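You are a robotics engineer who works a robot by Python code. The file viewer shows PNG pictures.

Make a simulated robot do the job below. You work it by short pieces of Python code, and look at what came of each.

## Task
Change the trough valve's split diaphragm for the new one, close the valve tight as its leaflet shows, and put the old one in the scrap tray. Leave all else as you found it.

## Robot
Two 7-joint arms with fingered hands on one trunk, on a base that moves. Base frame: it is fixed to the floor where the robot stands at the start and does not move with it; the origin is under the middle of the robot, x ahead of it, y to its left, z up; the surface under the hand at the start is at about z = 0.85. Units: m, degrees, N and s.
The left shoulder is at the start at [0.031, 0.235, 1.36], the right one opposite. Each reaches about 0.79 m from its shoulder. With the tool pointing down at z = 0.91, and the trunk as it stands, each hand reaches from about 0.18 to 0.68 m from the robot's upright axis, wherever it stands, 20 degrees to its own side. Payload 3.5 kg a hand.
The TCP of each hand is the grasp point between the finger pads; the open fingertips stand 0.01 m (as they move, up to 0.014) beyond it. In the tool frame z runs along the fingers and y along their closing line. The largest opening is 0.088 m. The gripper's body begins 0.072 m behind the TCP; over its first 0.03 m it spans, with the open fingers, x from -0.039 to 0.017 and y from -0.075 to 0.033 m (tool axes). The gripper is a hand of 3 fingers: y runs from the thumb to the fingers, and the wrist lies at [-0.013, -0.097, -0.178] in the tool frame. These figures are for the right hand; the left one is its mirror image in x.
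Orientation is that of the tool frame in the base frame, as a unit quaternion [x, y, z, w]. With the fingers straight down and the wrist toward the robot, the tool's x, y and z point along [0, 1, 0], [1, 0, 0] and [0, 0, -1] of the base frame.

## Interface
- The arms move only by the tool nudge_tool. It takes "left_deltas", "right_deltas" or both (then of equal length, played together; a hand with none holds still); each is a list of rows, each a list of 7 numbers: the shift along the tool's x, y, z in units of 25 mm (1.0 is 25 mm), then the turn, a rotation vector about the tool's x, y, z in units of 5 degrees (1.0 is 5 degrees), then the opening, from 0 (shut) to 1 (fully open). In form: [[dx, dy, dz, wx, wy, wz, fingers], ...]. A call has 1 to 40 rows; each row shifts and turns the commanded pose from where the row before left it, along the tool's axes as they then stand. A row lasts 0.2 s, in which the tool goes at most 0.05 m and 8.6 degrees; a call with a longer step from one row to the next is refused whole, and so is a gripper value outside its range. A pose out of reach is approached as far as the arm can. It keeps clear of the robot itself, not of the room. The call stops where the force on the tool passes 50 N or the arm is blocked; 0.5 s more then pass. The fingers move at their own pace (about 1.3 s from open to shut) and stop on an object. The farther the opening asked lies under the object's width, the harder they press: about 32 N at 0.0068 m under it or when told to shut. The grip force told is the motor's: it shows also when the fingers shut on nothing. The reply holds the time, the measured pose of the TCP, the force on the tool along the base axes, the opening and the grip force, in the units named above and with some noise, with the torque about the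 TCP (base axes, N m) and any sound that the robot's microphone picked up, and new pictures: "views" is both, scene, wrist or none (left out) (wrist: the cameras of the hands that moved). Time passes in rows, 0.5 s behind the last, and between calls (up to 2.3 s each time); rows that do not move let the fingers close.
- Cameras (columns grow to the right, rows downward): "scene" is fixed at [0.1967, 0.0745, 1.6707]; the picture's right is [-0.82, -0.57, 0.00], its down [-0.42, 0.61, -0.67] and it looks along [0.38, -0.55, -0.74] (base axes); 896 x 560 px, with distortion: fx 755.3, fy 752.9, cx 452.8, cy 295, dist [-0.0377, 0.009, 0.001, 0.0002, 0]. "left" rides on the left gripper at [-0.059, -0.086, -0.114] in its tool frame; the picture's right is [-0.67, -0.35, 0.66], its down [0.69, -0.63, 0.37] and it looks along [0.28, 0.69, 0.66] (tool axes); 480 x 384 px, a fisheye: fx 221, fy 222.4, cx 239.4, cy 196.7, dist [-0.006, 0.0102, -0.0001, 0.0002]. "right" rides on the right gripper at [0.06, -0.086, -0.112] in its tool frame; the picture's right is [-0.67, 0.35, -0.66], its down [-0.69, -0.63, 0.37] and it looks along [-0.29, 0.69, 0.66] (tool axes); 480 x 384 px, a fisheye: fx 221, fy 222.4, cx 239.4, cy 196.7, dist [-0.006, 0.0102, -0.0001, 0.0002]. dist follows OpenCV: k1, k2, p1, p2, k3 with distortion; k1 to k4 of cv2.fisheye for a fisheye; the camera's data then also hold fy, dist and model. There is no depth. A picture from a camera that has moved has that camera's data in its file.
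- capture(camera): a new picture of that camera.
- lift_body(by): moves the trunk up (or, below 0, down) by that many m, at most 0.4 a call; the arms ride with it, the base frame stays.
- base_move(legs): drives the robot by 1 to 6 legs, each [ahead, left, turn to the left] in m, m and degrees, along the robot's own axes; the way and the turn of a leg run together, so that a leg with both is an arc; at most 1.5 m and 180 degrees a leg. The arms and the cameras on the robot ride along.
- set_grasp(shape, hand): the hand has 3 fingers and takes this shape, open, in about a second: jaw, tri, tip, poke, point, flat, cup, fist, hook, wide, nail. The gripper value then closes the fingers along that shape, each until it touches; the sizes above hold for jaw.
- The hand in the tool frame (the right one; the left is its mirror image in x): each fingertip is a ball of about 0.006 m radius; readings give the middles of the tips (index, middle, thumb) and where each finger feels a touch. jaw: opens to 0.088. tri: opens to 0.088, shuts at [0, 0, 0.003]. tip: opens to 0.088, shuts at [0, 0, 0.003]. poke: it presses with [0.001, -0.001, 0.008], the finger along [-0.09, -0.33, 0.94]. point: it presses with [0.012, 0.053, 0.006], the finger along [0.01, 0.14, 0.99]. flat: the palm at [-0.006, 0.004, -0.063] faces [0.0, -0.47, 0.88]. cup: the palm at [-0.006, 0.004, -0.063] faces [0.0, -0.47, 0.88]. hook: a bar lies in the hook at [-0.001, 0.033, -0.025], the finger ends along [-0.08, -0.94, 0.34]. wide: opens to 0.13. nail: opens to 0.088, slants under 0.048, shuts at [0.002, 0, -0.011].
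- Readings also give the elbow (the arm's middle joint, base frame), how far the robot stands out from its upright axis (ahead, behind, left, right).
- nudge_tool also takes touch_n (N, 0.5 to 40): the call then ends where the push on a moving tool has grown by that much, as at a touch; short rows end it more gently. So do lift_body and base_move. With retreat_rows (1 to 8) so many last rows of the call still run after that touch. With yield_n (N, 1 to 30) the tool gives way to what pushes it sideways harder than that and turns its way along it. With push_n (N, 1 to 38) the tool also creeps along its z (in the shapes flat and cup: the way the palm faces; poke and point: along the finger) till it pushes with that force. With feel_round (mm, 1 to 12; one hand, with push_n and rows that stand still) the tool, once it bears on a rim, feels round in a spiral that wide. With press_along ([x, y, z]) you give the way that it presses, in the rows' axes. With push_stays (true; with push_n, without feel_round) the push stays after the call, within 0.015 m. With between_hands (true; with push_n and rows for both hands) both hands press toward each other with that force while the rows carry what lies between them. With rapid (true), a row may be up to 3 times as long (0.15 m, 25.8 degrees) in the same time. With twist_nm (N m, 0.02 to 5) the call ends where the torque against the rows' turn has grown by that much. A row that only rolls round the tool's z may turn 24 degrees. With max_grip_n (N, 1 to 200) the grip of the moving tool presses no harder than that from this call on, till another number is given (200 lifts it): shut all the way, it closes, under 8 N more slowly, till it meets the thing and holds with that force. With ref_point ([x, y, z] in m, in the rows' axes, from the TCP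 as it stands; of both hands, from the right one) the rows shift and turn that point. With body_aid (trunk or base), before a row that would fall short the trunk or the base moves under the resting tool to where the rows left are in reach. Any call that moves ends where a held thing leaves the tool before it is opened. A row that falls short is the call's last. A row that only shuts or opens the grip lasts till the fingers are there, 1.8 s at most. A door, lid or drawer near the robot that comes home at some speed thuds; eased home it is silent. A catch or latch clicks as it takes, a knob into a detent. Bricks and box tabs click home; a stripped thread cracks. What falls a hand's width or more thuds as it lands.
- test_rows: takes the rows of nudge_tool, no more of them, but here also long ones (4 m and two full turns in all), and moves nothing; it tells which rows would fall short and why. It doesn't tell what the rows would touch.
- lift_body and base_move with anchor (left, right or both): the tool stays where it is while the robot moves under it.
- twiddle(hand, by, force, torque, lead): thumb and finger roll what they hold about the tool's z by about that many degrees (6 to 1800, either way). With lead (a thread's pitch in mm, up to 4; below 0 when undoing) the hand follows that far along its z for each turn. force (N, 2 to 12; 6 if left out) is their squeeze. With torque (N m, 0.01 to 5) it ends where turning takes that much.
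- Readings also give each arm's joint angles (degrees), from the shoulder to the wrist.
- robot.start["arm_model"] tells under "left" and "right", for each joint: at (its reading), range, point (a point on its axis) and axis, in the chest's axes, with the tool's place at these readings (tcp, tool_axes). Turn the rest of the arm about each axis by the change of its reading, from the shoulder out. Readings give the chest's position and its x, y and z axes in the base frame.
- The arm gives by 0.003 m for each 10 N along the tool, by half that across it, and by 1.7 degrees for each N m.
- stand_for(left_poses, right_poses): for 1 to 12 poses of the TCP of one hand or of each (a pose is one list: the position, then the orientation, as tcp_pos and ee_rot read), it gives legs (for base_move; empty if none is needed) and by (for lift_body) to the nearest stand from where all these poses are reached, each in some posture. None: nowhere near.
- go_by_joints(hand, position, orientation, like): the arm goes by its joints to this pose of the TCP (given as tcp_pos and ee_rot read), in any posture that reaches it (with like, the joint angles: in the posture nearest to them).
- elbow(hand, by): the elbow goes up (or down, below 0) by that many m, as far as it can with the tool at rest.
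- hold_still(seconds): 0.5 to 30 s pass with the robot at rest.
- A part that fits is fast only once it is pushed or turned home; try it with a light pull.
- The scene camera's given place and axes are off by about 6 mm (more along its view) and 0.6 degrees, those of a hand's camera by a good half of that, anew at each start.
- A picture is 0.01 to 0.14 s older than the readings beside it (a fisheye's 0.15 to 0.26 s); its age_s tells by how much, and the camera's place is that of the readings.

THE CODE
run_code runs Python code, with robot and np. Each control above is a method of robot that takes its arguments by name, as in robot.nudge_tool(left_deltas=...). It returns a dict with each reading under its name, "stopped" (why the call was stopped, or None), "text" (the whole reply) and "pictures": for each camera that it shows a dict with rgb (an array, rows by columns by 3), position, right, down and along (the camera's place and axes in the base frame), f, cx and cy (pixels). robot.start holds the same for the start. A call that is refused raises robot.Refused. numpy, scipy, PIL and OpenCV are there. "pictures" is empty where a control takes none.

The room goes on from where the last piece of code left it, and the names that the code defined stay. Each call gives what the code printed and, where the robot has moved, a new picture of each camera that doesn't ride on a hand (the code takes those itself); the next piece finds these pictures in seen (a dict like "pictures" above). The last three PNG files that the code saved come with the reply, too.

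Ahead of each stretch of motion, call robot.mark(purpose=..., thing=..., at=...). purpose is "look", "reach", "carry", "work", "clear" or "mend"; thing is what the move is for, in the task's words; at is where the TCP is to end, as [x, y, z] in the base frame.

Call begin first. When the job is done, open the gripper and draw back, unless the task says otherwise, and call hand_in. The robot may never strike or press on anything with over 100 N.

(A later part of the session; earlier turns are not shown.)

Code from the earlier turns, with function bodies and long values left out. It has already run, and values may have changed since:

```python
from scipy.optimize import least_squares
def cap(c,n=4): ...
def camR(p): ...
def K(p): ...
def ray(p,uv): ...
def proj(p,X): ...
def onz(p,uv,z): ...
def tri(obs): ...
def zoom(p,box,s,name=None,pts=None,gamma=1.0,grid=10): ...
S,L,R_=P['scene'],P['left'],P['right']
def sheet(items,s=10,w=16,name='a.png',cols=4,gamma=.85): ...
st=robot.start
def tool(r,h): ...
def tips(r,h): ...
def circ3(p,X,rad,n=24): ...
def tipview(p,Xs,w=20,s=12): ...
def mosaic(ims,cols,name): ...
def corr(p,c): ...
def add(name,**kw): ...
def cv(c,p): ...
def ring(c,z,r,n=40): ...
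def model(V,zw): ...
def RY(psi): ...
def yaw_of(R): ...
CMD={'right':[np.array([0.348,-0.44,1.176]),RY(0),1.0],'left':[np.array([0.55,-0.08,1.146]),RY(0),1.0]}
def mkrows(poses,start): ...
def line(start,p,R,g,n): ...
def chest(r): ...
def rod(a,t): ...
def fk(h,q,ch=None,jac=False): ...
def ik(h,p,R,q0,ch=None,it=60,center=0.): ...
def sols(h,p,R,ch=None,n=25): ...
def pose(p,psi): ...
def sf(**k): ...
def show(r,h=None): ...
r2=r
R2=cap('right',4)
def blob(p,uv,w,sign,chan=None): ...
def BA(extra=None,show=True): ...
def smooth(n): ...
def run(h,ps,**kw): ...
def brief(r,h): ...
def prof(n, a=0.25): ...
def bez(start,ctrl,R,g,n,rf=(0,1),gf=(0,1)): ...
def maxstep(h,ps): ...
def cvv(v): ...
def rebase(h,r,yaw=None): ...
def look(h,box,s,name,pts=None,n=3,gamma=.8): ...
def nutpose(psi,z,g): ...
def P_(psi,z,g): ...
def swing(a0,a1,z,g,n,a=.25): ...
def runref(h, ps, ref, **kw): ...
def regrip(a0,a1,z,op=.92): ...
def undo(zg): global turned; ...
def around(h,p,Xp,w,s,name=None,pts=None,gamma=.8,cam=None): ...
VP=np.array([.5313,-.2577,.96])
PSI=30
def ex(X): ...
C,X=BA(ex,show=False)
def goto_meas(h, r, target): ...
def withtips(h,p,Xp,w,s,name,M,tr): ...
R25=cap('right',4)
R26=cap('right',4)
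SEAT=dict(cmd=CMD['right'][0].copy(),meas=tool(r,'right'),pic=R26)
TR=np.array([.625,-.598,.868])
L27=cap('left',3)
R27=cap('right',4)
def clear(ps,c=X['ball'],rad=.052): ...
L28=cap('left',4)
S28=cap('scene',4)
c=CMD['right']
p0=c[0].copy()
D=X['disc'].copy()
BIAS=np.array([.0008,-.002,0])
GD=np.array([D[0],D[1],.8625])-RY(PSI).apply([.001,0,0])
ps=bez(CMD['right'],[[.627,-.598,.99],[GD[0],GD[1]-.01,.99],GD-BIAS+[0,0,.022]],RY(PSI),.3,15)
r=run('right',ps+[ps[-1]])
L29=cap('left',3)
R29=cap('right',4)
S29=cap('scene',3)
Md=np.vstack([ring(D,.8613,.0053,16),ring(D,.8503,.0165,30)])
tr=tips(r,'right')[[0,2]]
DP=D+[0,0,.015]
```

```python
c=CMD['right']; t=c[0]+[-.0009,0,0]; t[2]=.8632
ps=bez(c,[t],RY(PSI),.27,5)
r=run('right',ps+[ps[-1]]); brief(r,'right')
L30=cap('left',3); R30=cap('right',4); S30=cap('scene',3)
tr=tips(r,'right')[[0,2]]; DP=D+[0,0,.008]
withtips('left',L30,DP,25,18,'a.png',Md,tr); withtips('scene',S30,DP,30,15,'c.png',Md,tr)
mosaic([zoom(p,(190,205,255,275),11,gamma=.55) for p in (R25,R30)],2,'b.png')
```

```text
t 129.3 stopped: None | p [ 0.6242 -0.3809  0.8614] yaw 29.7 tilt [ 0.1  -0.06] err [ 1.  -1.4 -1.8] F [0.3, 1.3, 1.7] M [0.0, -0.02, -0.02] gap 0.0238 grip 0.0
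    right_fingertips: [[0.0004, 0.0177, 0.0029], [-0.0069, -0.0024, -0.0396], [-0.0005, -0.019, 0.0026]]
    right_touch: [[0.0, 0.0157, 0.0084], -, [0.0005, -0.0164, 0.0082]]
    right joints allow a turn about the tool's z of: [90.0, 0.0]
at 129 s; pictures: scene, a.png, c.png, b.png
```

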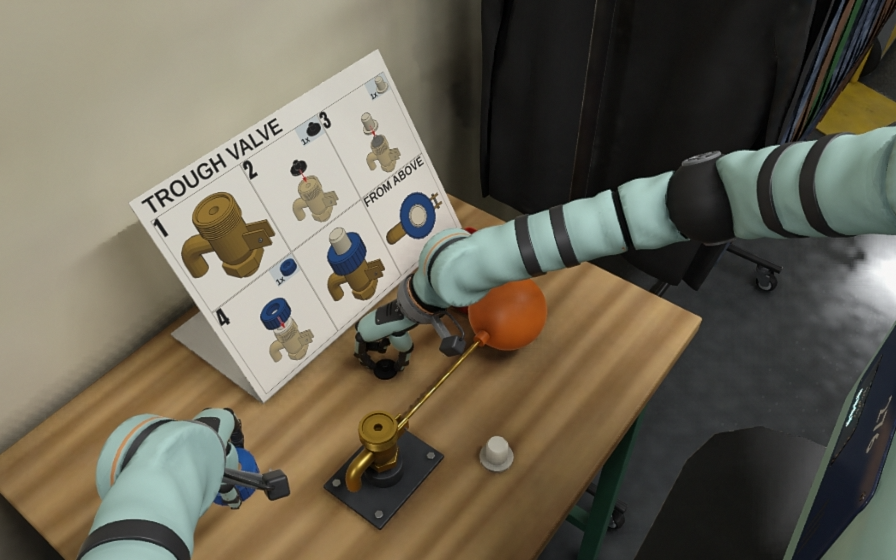

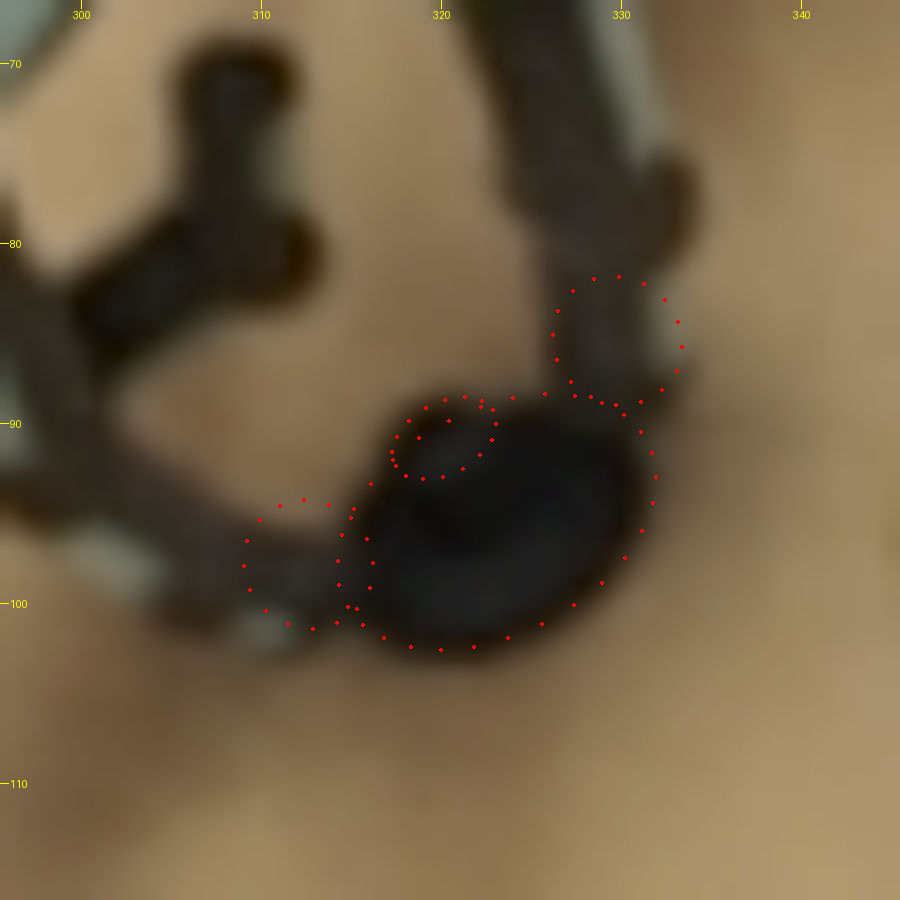

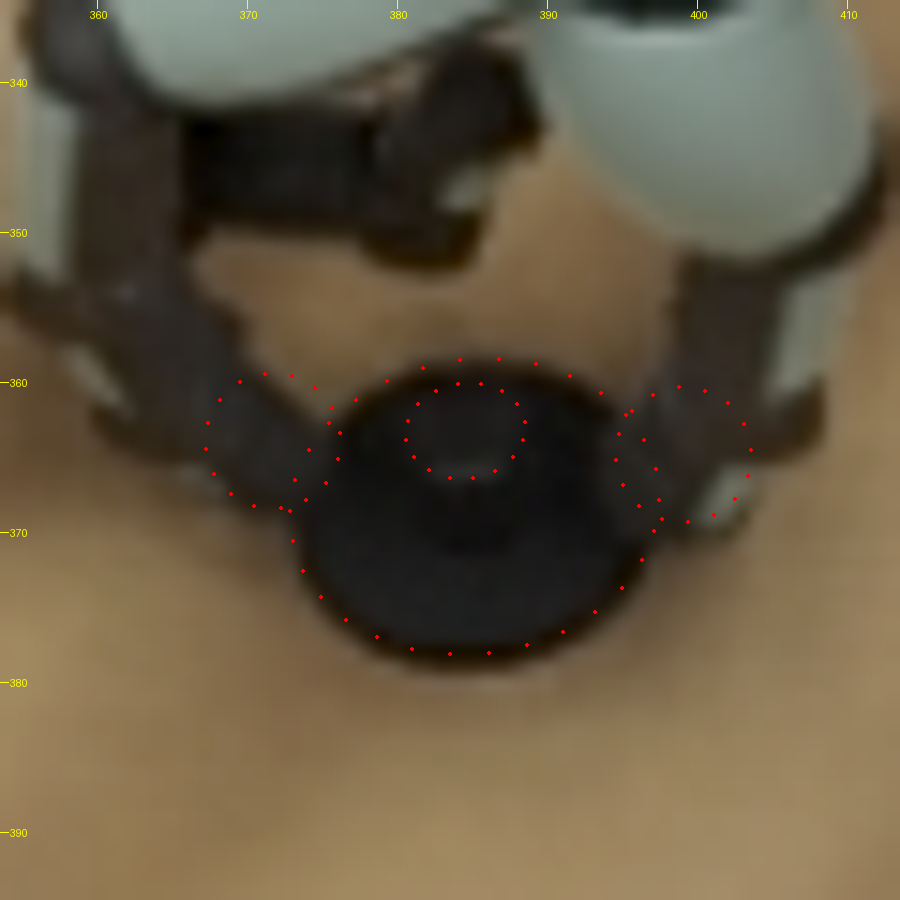

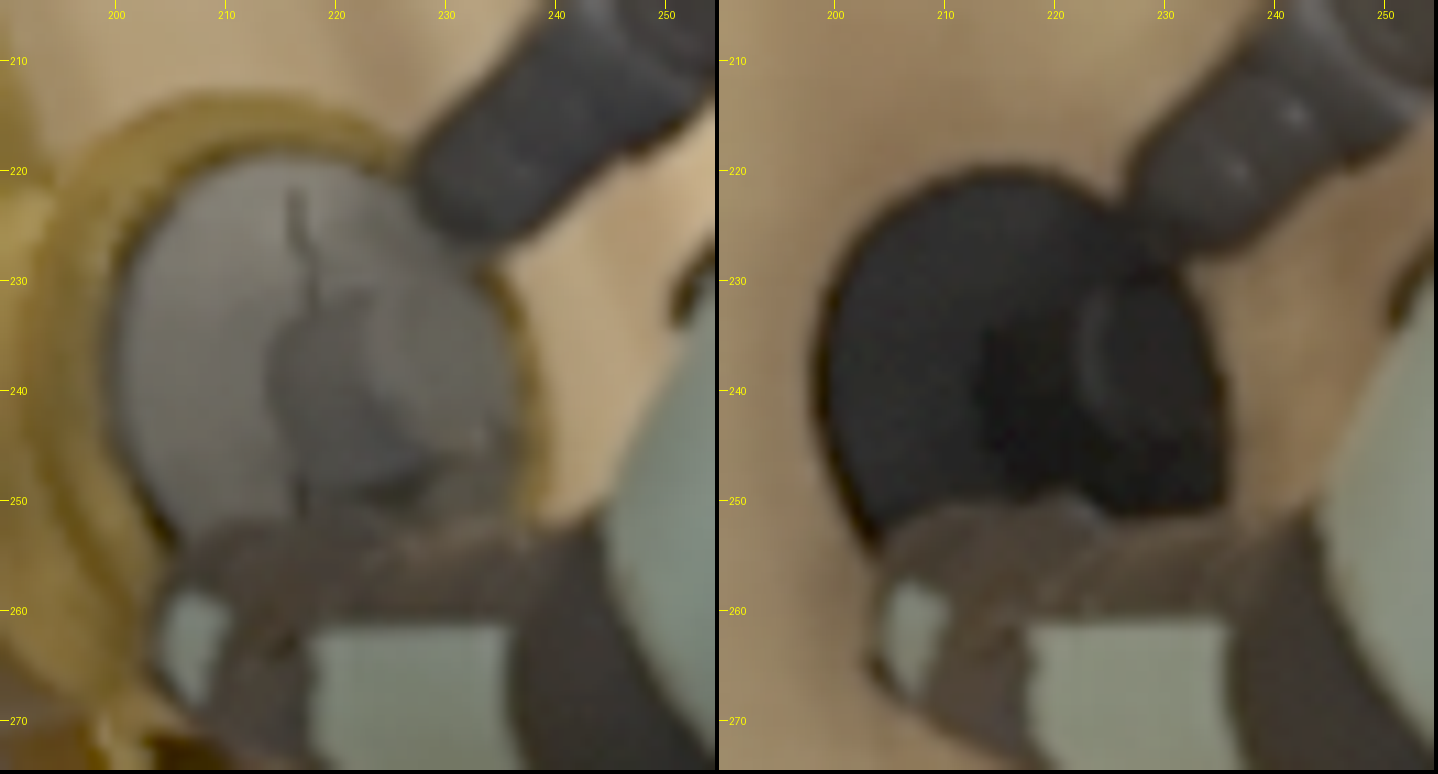

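```python
from scipy.ndimage import map_coordinates, gaussian_filter
def toolcam(p,r,h):
    # corrected camera expressed in the tool frame (from picture and reading of the same moment)
    pc=cv(h,p); t,R=tool(r,h); q=dict(pc); q['position']=R.inv().apply(pc['position']-t)
    for k in ('right','down','along'): q[k]=R.inv().apply(pc[k])
    return q
# mount from several pictures
TC=toolcam(R30,r,'right'); TC2=toolcam(R_,st,'right'); TC3=toolcam(R2,r2,'right')
for q in (TC,TC2,TC3): print(q['position'],q['along'],q['right'])
def edges(p,cam,c,z,rad,angs,chan,sign,span=3.):
    g=gaussian_filter(chan(p['rgb'].astype(float)),.4); out=[]
    for a in np.radians(angs):
        e=np.array([np.cos(a),np.sin(a),0]); X0=np.array([c[0],c[1],z])+rad*e
        t=proj(cam,X0+np.array([-e[1],e[0],0])*1e-4)-proj(cam,X0); n=np.array([t[1],-t[0]]); n/=np.linalg.norm(n)
        if n@(proj(cam,X0+e*1e-3)-proj(cam,X0))<0: n=-n
        s=np.arange(-span,span+.01,.1); uv=proj(cam,X0)+s[:,None]*n
        v=map_coordinates(g,[uv[:,1],uv[:,0]],order=3); d=sign*np.gradient(v); k=np.argmax(d)
        if 0<k<len(s)-1: out.append(uv[k])
    return np.array(out)
def rres(cam,uv,c,z,rad): return (np.linalg.norm(onz(cam,uv,z)[:,:2]-np.array(c)[:2],axis=1)-rad)*1000
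redc=lambda a:a[...,0]-a[...,2]*.6
# near side shows the lower edge (z+3mm), far side the upper edge
def fitdisc(p,near,far,c0,z0,fix=None,chan=redc,th=.003,rad=.0165):
    c=np.array([*c0,z0])
    for it in range(2):
        un=edges(p,TC,c,c[2]+th,rad,near,chan,1); uf=edges(p,TC,c,c[2],rad,far,chan,1) if len(far) else np.zeros((0,2))
        def f(x):
            rr=list(rres(TC,un,x,x[2]+th,rad))+(list(rres(TC,uf,x,x[2],rad)) if len(uf) else [])
            for k,v in (fix or {}).items(): rr.append((x[k]-v)*1e4)
            return rr
        s=least_squares(f,c,x_scale=1e-3,loss='soft_l1',f_scale=.3); c=s.x
    return c,np.std(s.fun),np.vstack([un,uf])
near=np.arange(-70,26,6); far=np.r_[np.arange(45,75,6),np.arange(135,170,6)]
ims=[]
for p,fix,f_ in ((R30,{2:.0083},far),(R30,None,far),(R27,{0:.0012},far[:5]),(R27,None,far[:5])):
    c,sd,uv=fitdisc(p,near,f_,(.001,0),.009,fix); print(c*1000,sd); ims.append(zoom(p,(190,205,255,275),8,pts=uv,gamma=.6))
mosaic(ims,2,'a.png')
```

```text
[ 0.0578 -0.0842 -0.1158] [-0.2878  0.6881  0.6661] [-0.6654  0.3565 -0.6558]
[ 0.0567 -0.084  -0.1154] [-0.2882  0.6889  0.6651] [-0.6674  0.3536 -0.6554]
[ 0.0565 -0.0842 -0.1146] [-0.2863  0.6905  0.6642] [-0.6637  0.3571 -0.6573]
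[ 0.7195 -2.4483  8.3045] 0.19334459472126414
[-0.0261 -0.9049 10.5169] 0.10115808458908435
[ 1.1995 -4.5676  4.8545] 0.7470821203763167
[ 2.6561 -7.9188  0.3706] 0.9387659773944544
at 129 s; pictures: a.png
```

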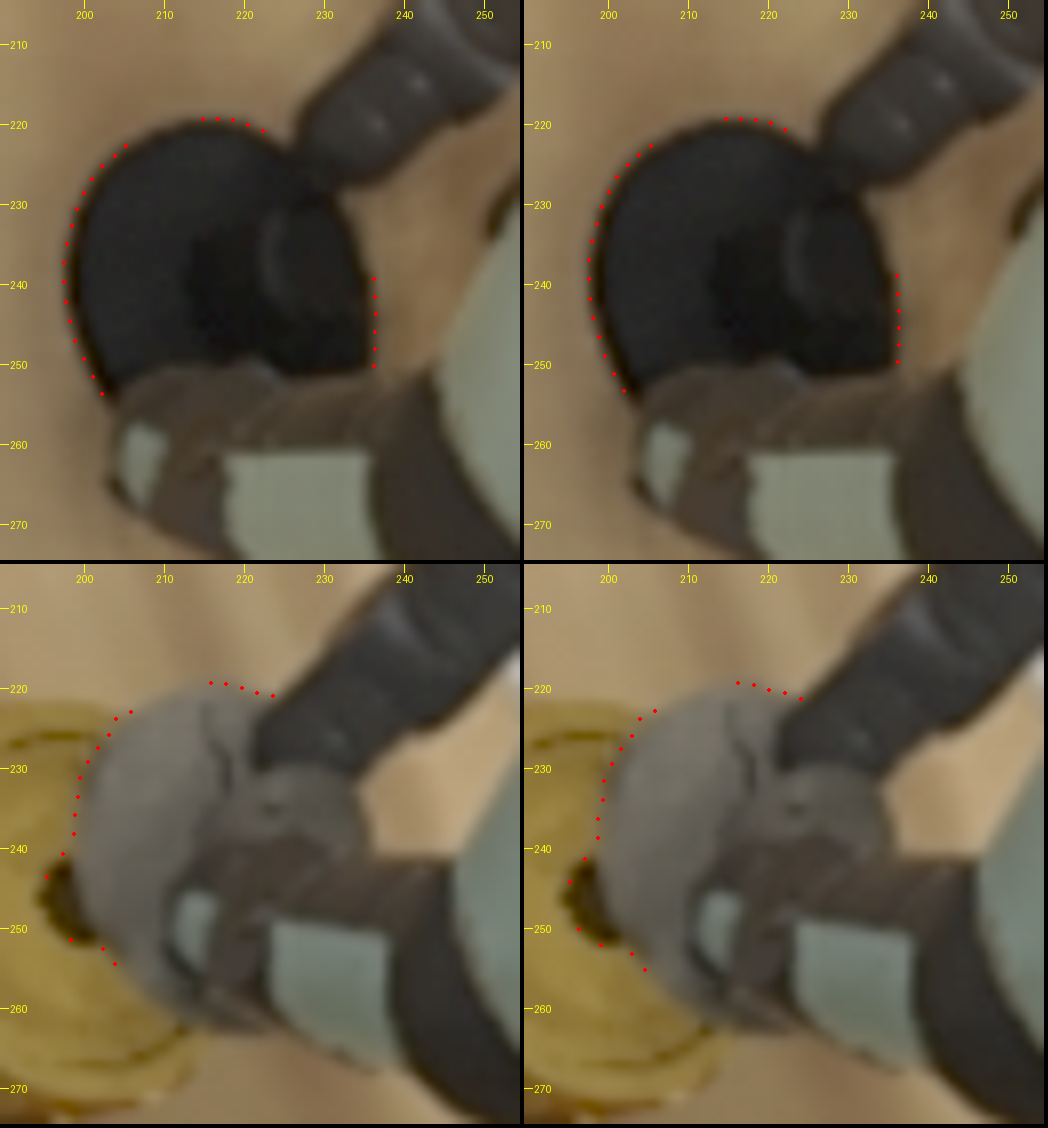

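```python
c=CMD['right']; p1=c[0]+RY(PSI).apply([.0013,0,0])+[0,0,.0026]
r=run('right',[(p1,c[1],.27),(p1,c[1],.27)]); brief(r,'right')
if 'right_touch' not in r['text']:
    r=run('right',[(p1,c[1],.2)]+[(p1,c[1],0.)]*5); brief(r,'right')
L31=cap('left',3); R31=cap('right',4); S31=cap('scene',3)
tr=tips(r,'right')[[0,2]]
withtips('left',L31,DP,25,18,'a.png',Md,tr); withtips('scene',S31,DP,30,15,'c.png',Md,tr)
mosaic([zoom(p,(190,205,255,275),11,gamma=.55) for p in (R27,R31)],2,'b.png')
```

```text
t 130.1 stopped: None | p [ 0.6234 -0.3799  0.8634] yaw 29.7 tilt [ 0.1  -0.06] err [ 0.9 -1.5 -2.4] F [0.4, -0.2, 0.4] M [0.02, 0.0, -0.03] gap 0.0234 grip 0.0
    right_fingertips: [[0.0004, 0.0177, 0.0029], [-0.0069, -0.0024, -0.0396], [-0.0005, -0.019, 0.0026]]
    right joints allow a turn about the tool's z of: [90.0, 0.0]
t 132.2 stopped: None | p [ 0.6233 -0.3795  0.8638] yaw 29.7 tilt [ 0.1  -0.06] err [ 0.8 -1.1 -2. ] F [0.4, 0.1, 0.3] M [0.0, 0.0, 0.04] gap 0.0122 grip 4.9
    right_mean force: [-0.06, -0.18, -0.06]
    right_fingertips: [[0.0, 0.0098, 0.0024], [-0.0079, -0.0024, -0.0486], [0.0001, -0.0111, 0.002]]
    right_touch: [[-0.0009, 0.0066, 0.003], -, [-0.0013, -0.0052, 0.0029]]
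    right joints allow a turn about the tool's z of: [90.0, 0.0]
at 132 s; pictures: scene, a.png, c.png, b.png
```

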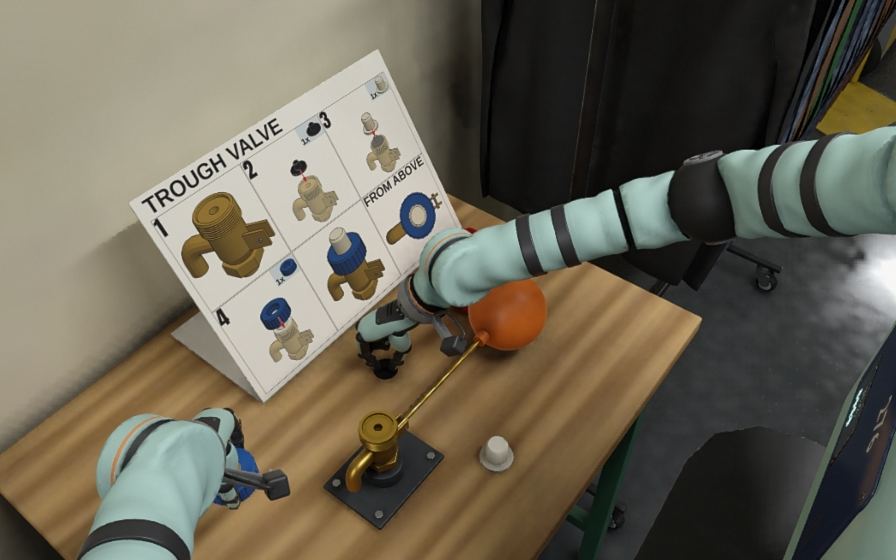

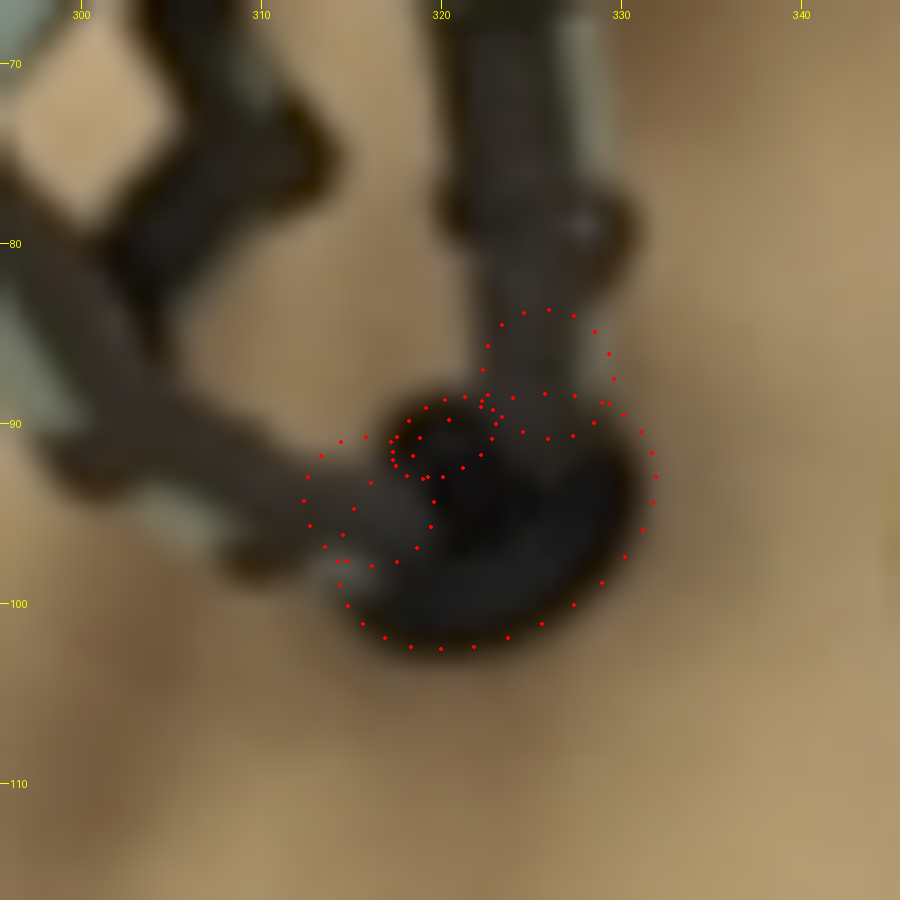

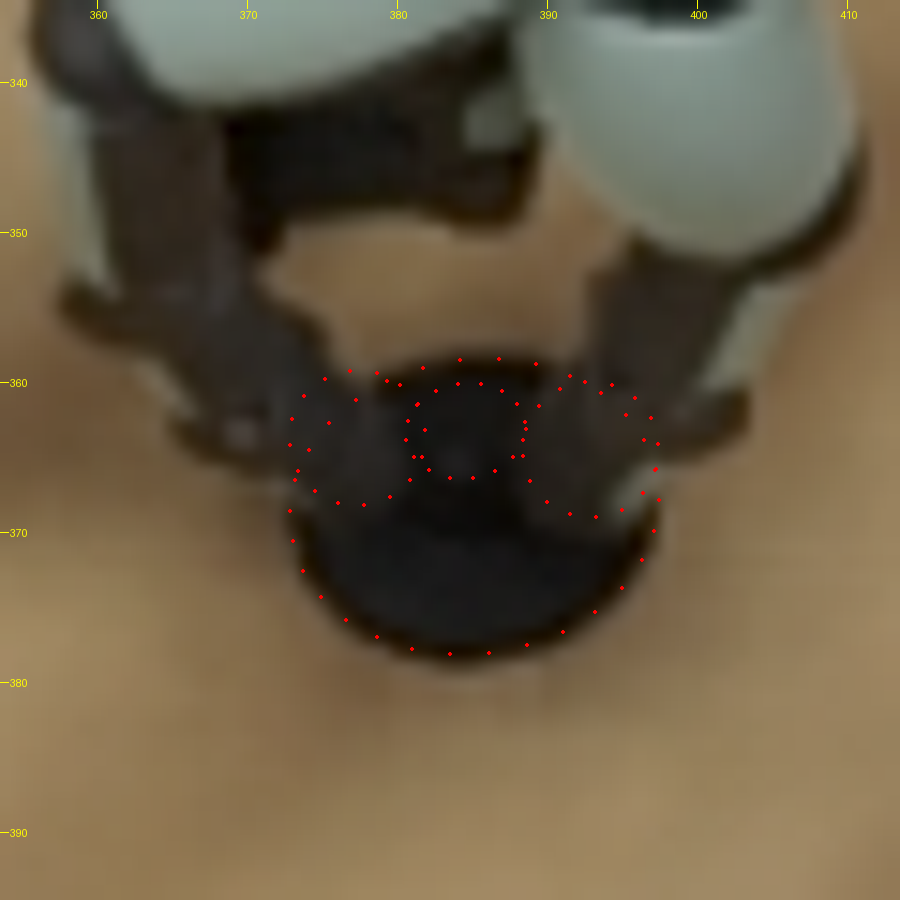

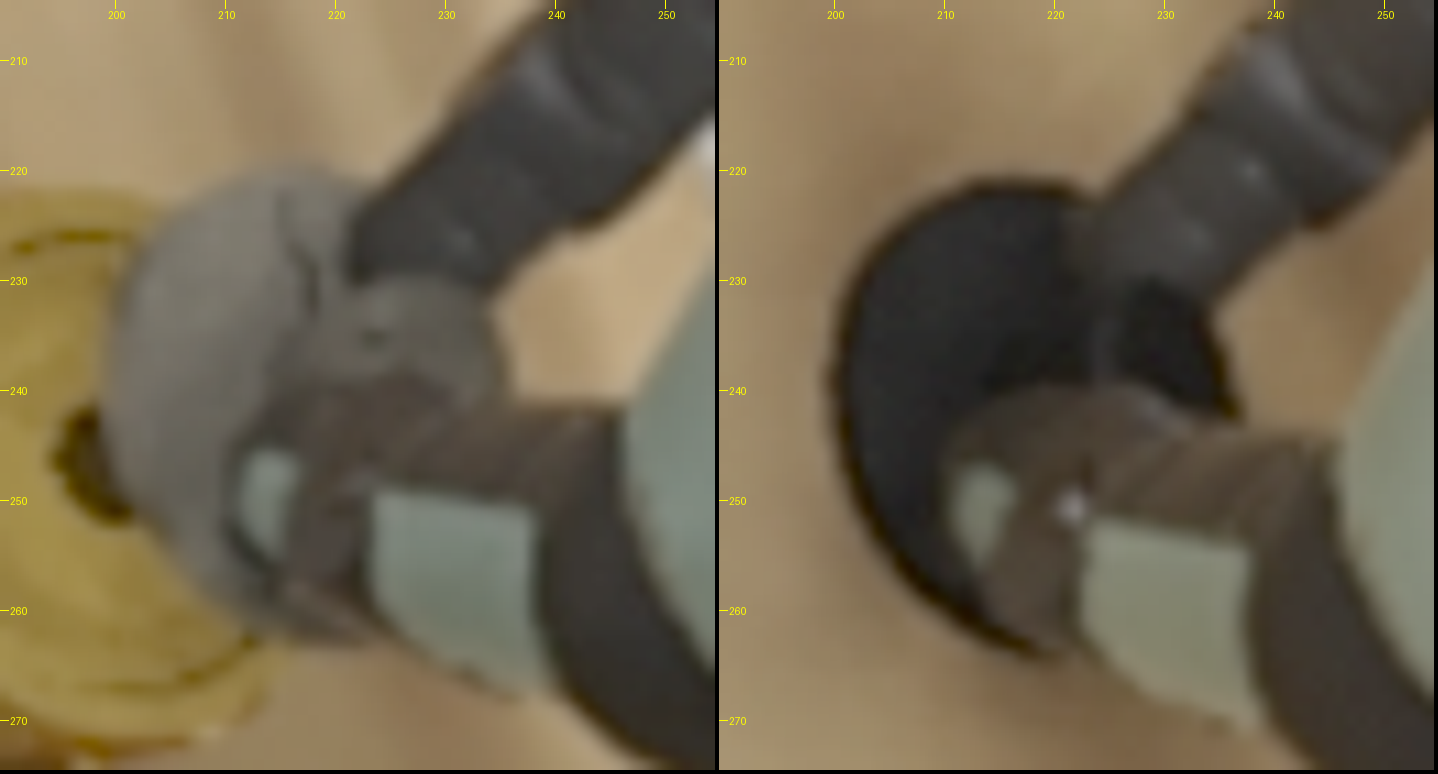

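```python
c=CMD['right']; p0=c[0].copy()
robot.mark(purpose='carry',thing='new diaphragm, into the valve seat',at=list(map(float,SEAT['meas'][0])))
r=run('right',[(p0,c[1],0)]*3+[(p0+[0,0,d],c[1],0) for d in (.003,.009,.018,.028)]); brief(r,'right')
L32=cap('left',3); R32=cap('right',4); S32=cap('scene',3)
around('left',L32,DP+[0,0,.025],25,18,'a.png',gamma=.6); around('scene',S32,DP+[0,0,.025],30,15,'c.png',gamma=.6)
mosaic([zoom(p,(190,205,255,275),11,gamma=.55) for p in (R31,R32)],2,'b.png')
```

```text
t 134.1 stopped: None | p [ 0.622  -0.381   0.8928] yaw 29.7 tilt [ 0.1  -0.06] err [-0.5 -2.6 -1. ] F [0.2, 1.2, 0.1] M [-0.02, -0.01, -0.02] gap 0.0103 grip 4.5
    right_fingertips: [[0.0007, 0.0103, 0.0022], [-0.007, -0.0015, -0.0472], [0.0012, -0.0108, 0.0015]]
    right_touch: [[-0.0001, 0.0069, 0.0037], -, [-0.0011, -0.0052, 0.0017]]
    right joints allow a turn about the tool's z of: [100.0, -50.0]
at 134 s; pictures: scene, a.png, c.png, b.png
```

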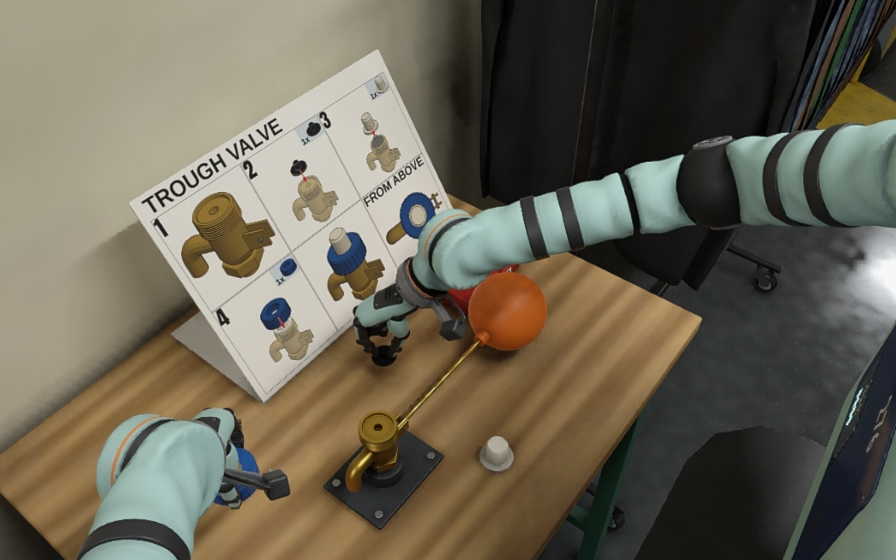

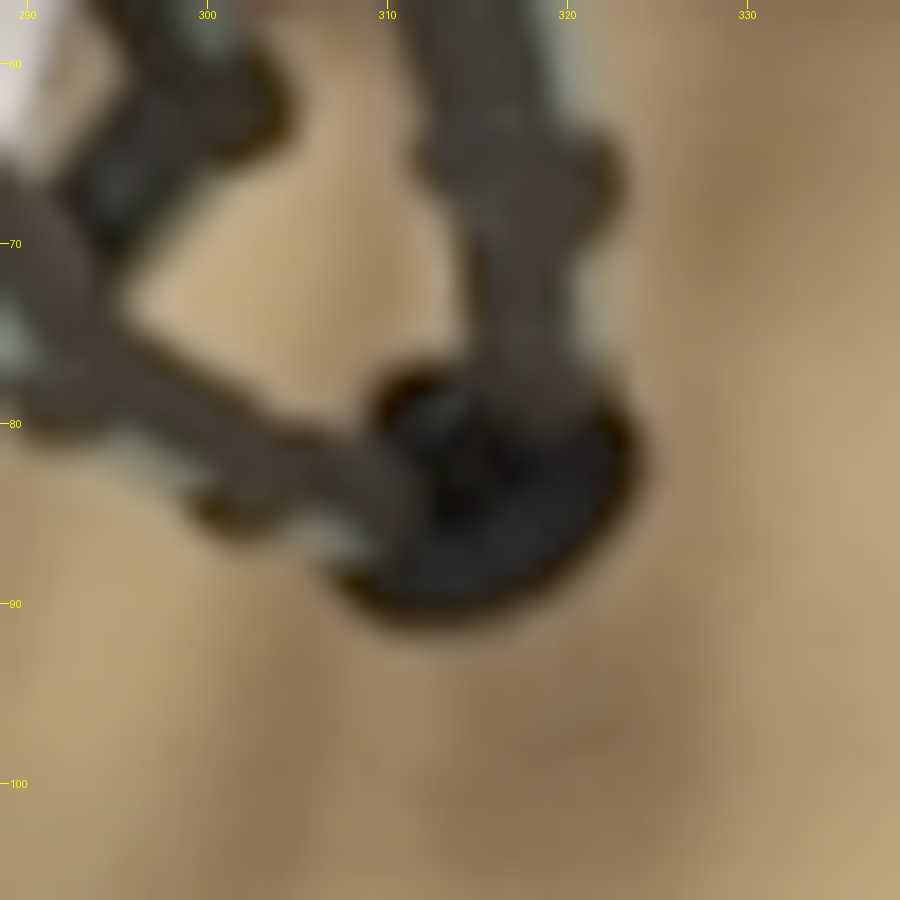

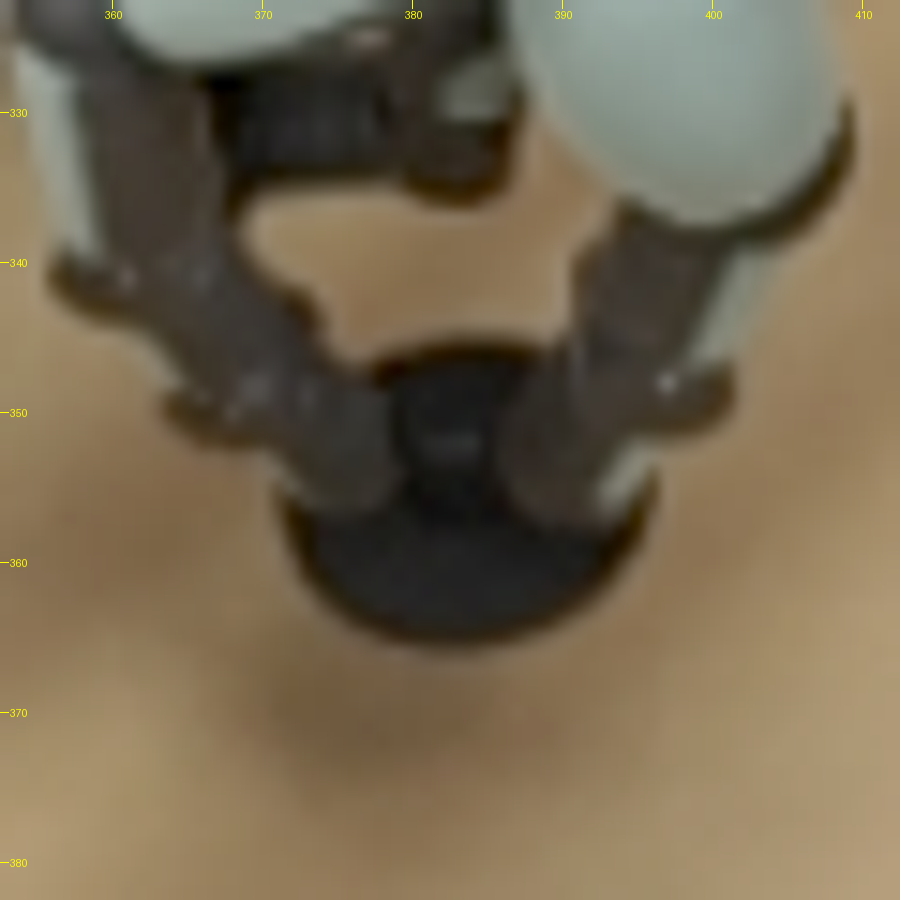

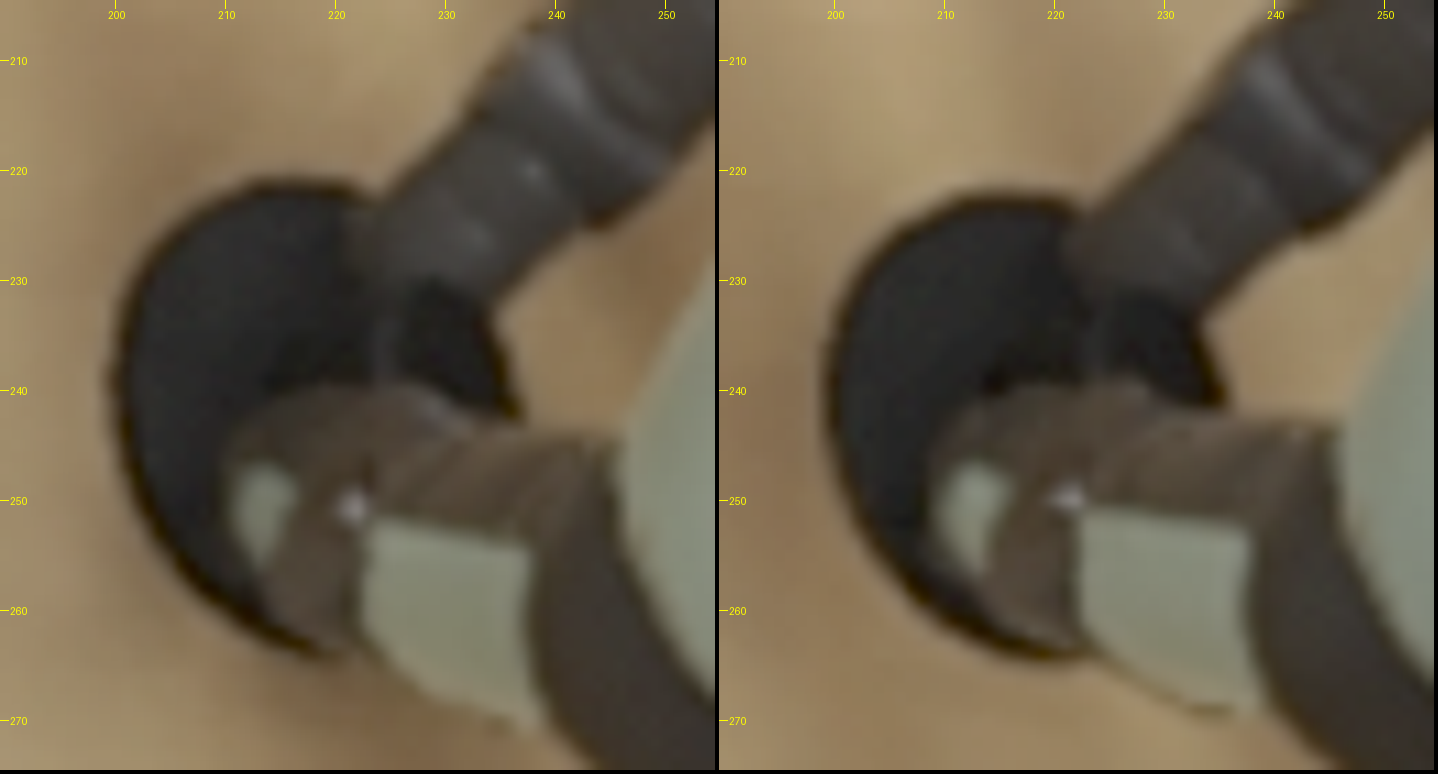

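```python
t=SEAT['cmd']+[.0004,.0014,.0075]
ps=bez(CMD['right'],[[.615,-.37,1.0],[t[0],t[1],1.025],t],RY(PSI),0,15); print(maxstep('right',ps)); print(np.array([q[0] for q in ps]))
r=run('right',ps+[ps[-1]]); brief(r,'right')
L33=cap('left',4); R33=cap('right',4); S33=cap('scene',4)
around('left',L33,VP,35,14,'a.png',gamma=.6); around('scene',S33,VP,30,15,'c.png',gamma=.6)
mosaic([zoom(p,(175,205,255,280),9,gamma=.6) for p in (R26,R33)],2,'b.png')
```

```text
(np.float64(18.43011434077094), np.float64(0.0))
[[ 0.6221 -0.378   0.8984]
 [ 0.621  -0.3766  0.9079]
 [ 0.6184 -0.3734  0.9218]
 [ 0.6136 -0.3672  0.9384]
 [ 0.6073 -0.3588  0.9536]
 [ 0.5995 -0.3486  0.9669]
 [ 0.5907 -0.337   0.9781]
 [ 0.5811 -0.3242  0.9871]
 [ 0.5708 -0.3104  0.9938]
 [ 0.56   -0.296   0.9979]
 [ 0.549  -0.2813  0.9986]
 [ 0.5383 -0.267   0.9943]
 [ 0.5317 -0.2581  0.9853]
 [ 0.5296 -0.2552  0.9765]
 [ 0.5293 -0.2549  0.9718]]
t 137.5 stopped: None | p [ 0.5301 -0.2551  0.9701] yaw 29.7 tilt [ 0.1  -0.06] err [ 0.8 -0.2 -1.7] F [0.5, 0.3, 0.6] M [-0.02, -0.02, -0.02] gap 0.0094 grip 4.7
    right_fingertips: [[0.0007, 0.0103, 0.0022], [-0.007, -0.0015, -0.0472], [0.0012, -0.0108, 0.0015]]
    right_touch: [[-0.0002, 0.0059, 0.0023], -, [-0.0013, -0.0066, 0.0016]]
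    right joints allow a turn about the tool's z of: [80.0, -120.0]
at 138 s; pictures: scene, a.png, c.png, b.png
```

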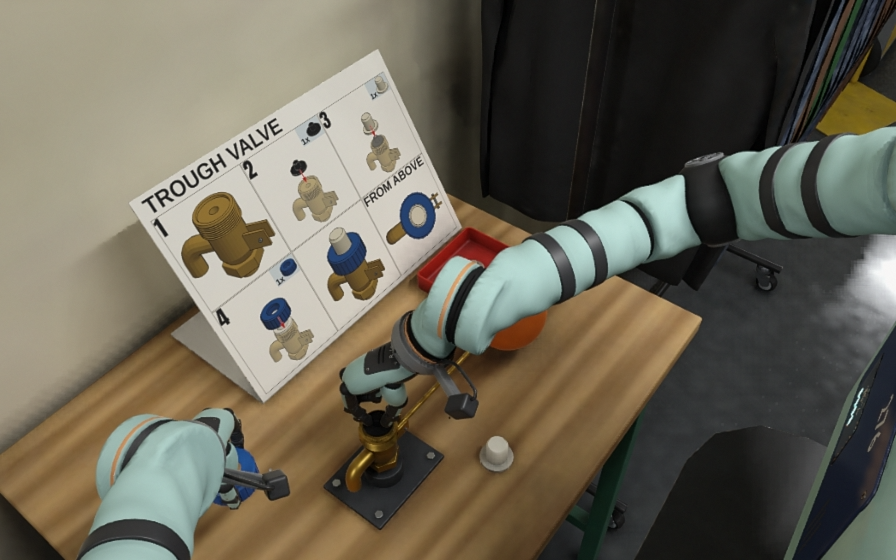

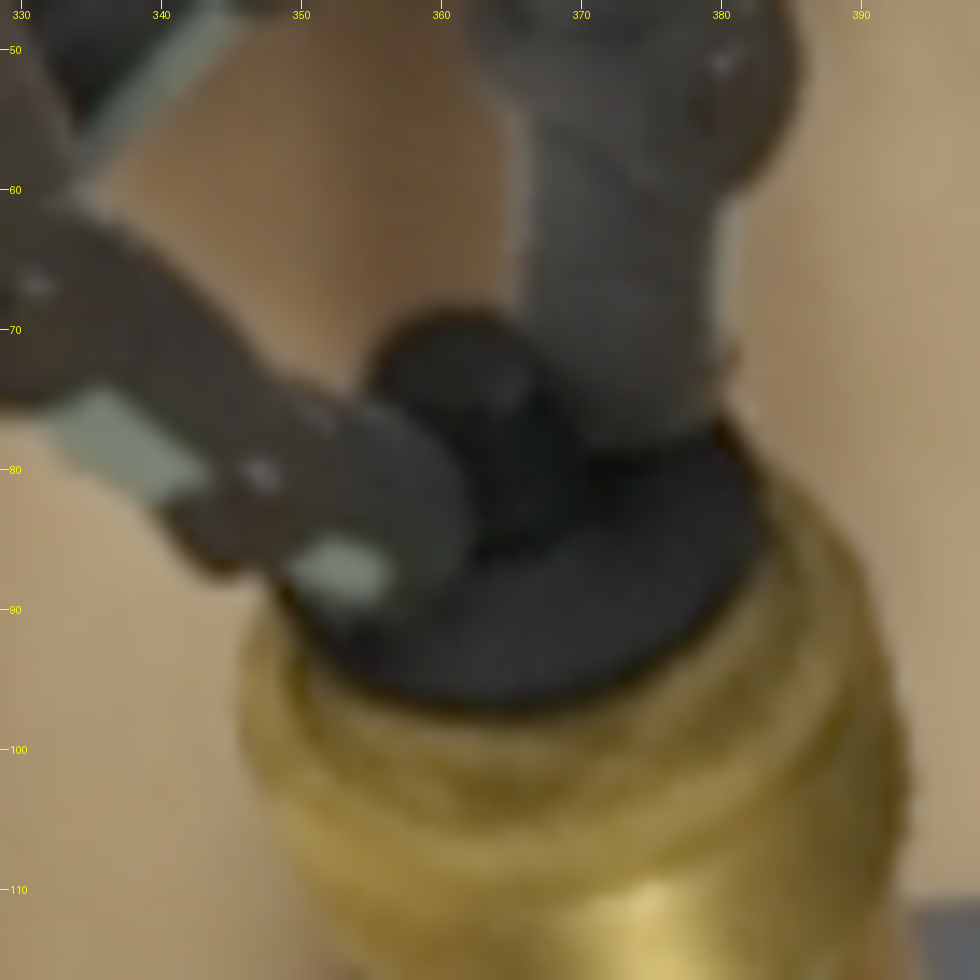

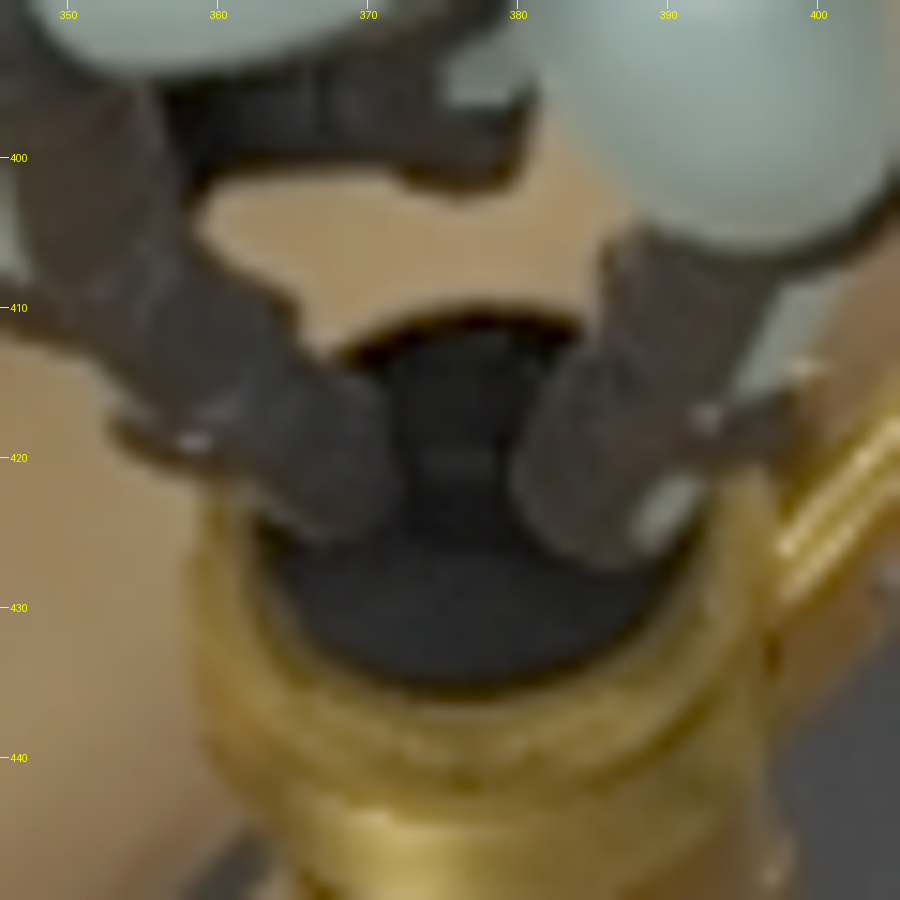

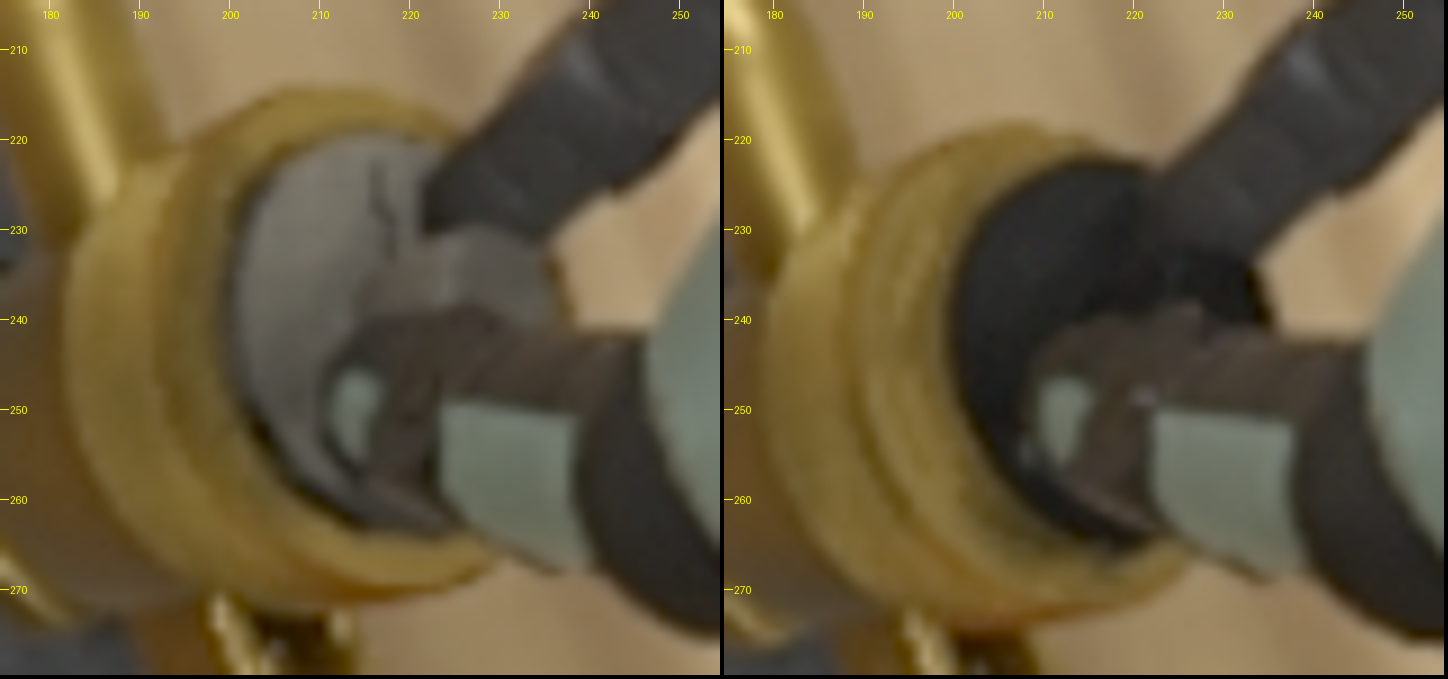

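```python
def regbolts(h,p,keys):
    # small rotation of the camera so that the plate's bolts fall where the fit has them
    pc=cv(h,p); uv=[blob(p,proj(pc,X[k]),5,1) for k in keys]
    f=lambda x:np.r_[np.ravel([proj(corr(pc,x),X[k])-u for k,u in zip(keys,uv)])/.15,x[:3]/.0008,x[3:]/np.radians(.15)]
    s=least_squares(f,np.zeros(6),x_scale=1e-3); return corr(pc,s.x)
def azim(cam,c): d=cam['position'][:2]-np.array(c)[:2]; return np.degrees(np.arctan2(d[1],d[0]))
L28c=regbolts('left',L28,'ABC'); Sc=cv('scene',S28)
HOLE,res=tri([(L28c,blob(L28,(367.7,93.4),8,-1)),(Sc,(377.7,426.8))]); print('hole',HOLE,res)
lum=lambda a:a[...,0]*.6+a[...,1]*.4
# body's rim: far outer silhouette / near inner wall are weak, so use the dark far wall of the recess
def fitcirc(views,c0,rad,half,chan,sign,span=3.,freer=False,off=0):
    c=np.array(c0,float); 
    for it in range(3):
        U=[edges(p,cam,c,c[2],rad,azim(cam,c)+off+np.arange(a0,a1+1,5),chan,sign,span) for (p,cam),(a0,a1) in zip(views,half)]
        f=lambda x:np.concatenate([rres(cam,u,x,x[2],x[3] if freer else rad) for (p,cam),u in zip(views,U)])
        s=least_squares(f,np.r_[c,rad] if freer else c,x_scale=1e-3,loss='soft_l1',f_scale=.2); c=s.x[:3]
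        if freer: rad=s.x[3]
    return c,rad,np.std(s.fun),U
L33c=regbolts('left',L33,'ABC'); R33c=regbolts('right',R33,'AB')
vs=[(L33,L33c),(S33,Sc),(R33,R33c)]
cd,rd,sd,U=fitcirc(vs,[.531,-.257,.9555],.0165,[(-55,65),(-60,60),(-20,85)],lum,1); print('disc bottom',cd,rd,sd)
cd2,rd2,sd2,_=fitcirc(vs[:2],cd,.0165,[(-55,65),(-60,60)],lum,1); print('L+S only',cd2,rd2,sd2)
cd2,rd2,sd2,_=fitcirc(vs,cd,.0165,[(-55,65),(-60,60),(-20,85)],lum,1,freer=True); print('free r',cd2,rd2,sd2)
ims=[]
for (p,cam),u,s in zip(vs,U,(9,10,8)):
    a,b=proj(cam,VP).astype(int); w=int(300/s)
    ims.append(zoom(p,(a-w,b-w,a+w,b+w),s,pts=np.vstack([u,proj(cam,ring(HOLE,.950,.0213)),proj(cam,ring(HOLE,.950,.0176))]),gamma=.6))
for (p,cam),s in (((L28,L28c),9),((S28,Sc),10)):
    a,b=proj(cam,VP).astype(int); w=int(300/s)
    ims.append(zoom(p,(a-w,b-w,a+w,b+w),s,pts=np.vstack([proj(cam,ring(HOLE,.950,.0213)),proj(cam,ring(HOLE,.950,.0176))]),gamma=.8))
mosaic(ims,3,'a.png')
```

```text
hole [ 0.5315 -0.2579  0.9467] [[-0.2, -0.1], [0.1, 0.1]]
disc bottom [ 0.53   -0.2576  0.9563] 0.0165 0.7624336310295745
L+S only [ 0.5295 -0.2548  0.9591] 0.0165 0.9571047918929575
free r [ 0.5306 -0.2568  0.9605] 0.01948268843483378 0.7530141357003447
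at 138 s; pictures: a.png
```

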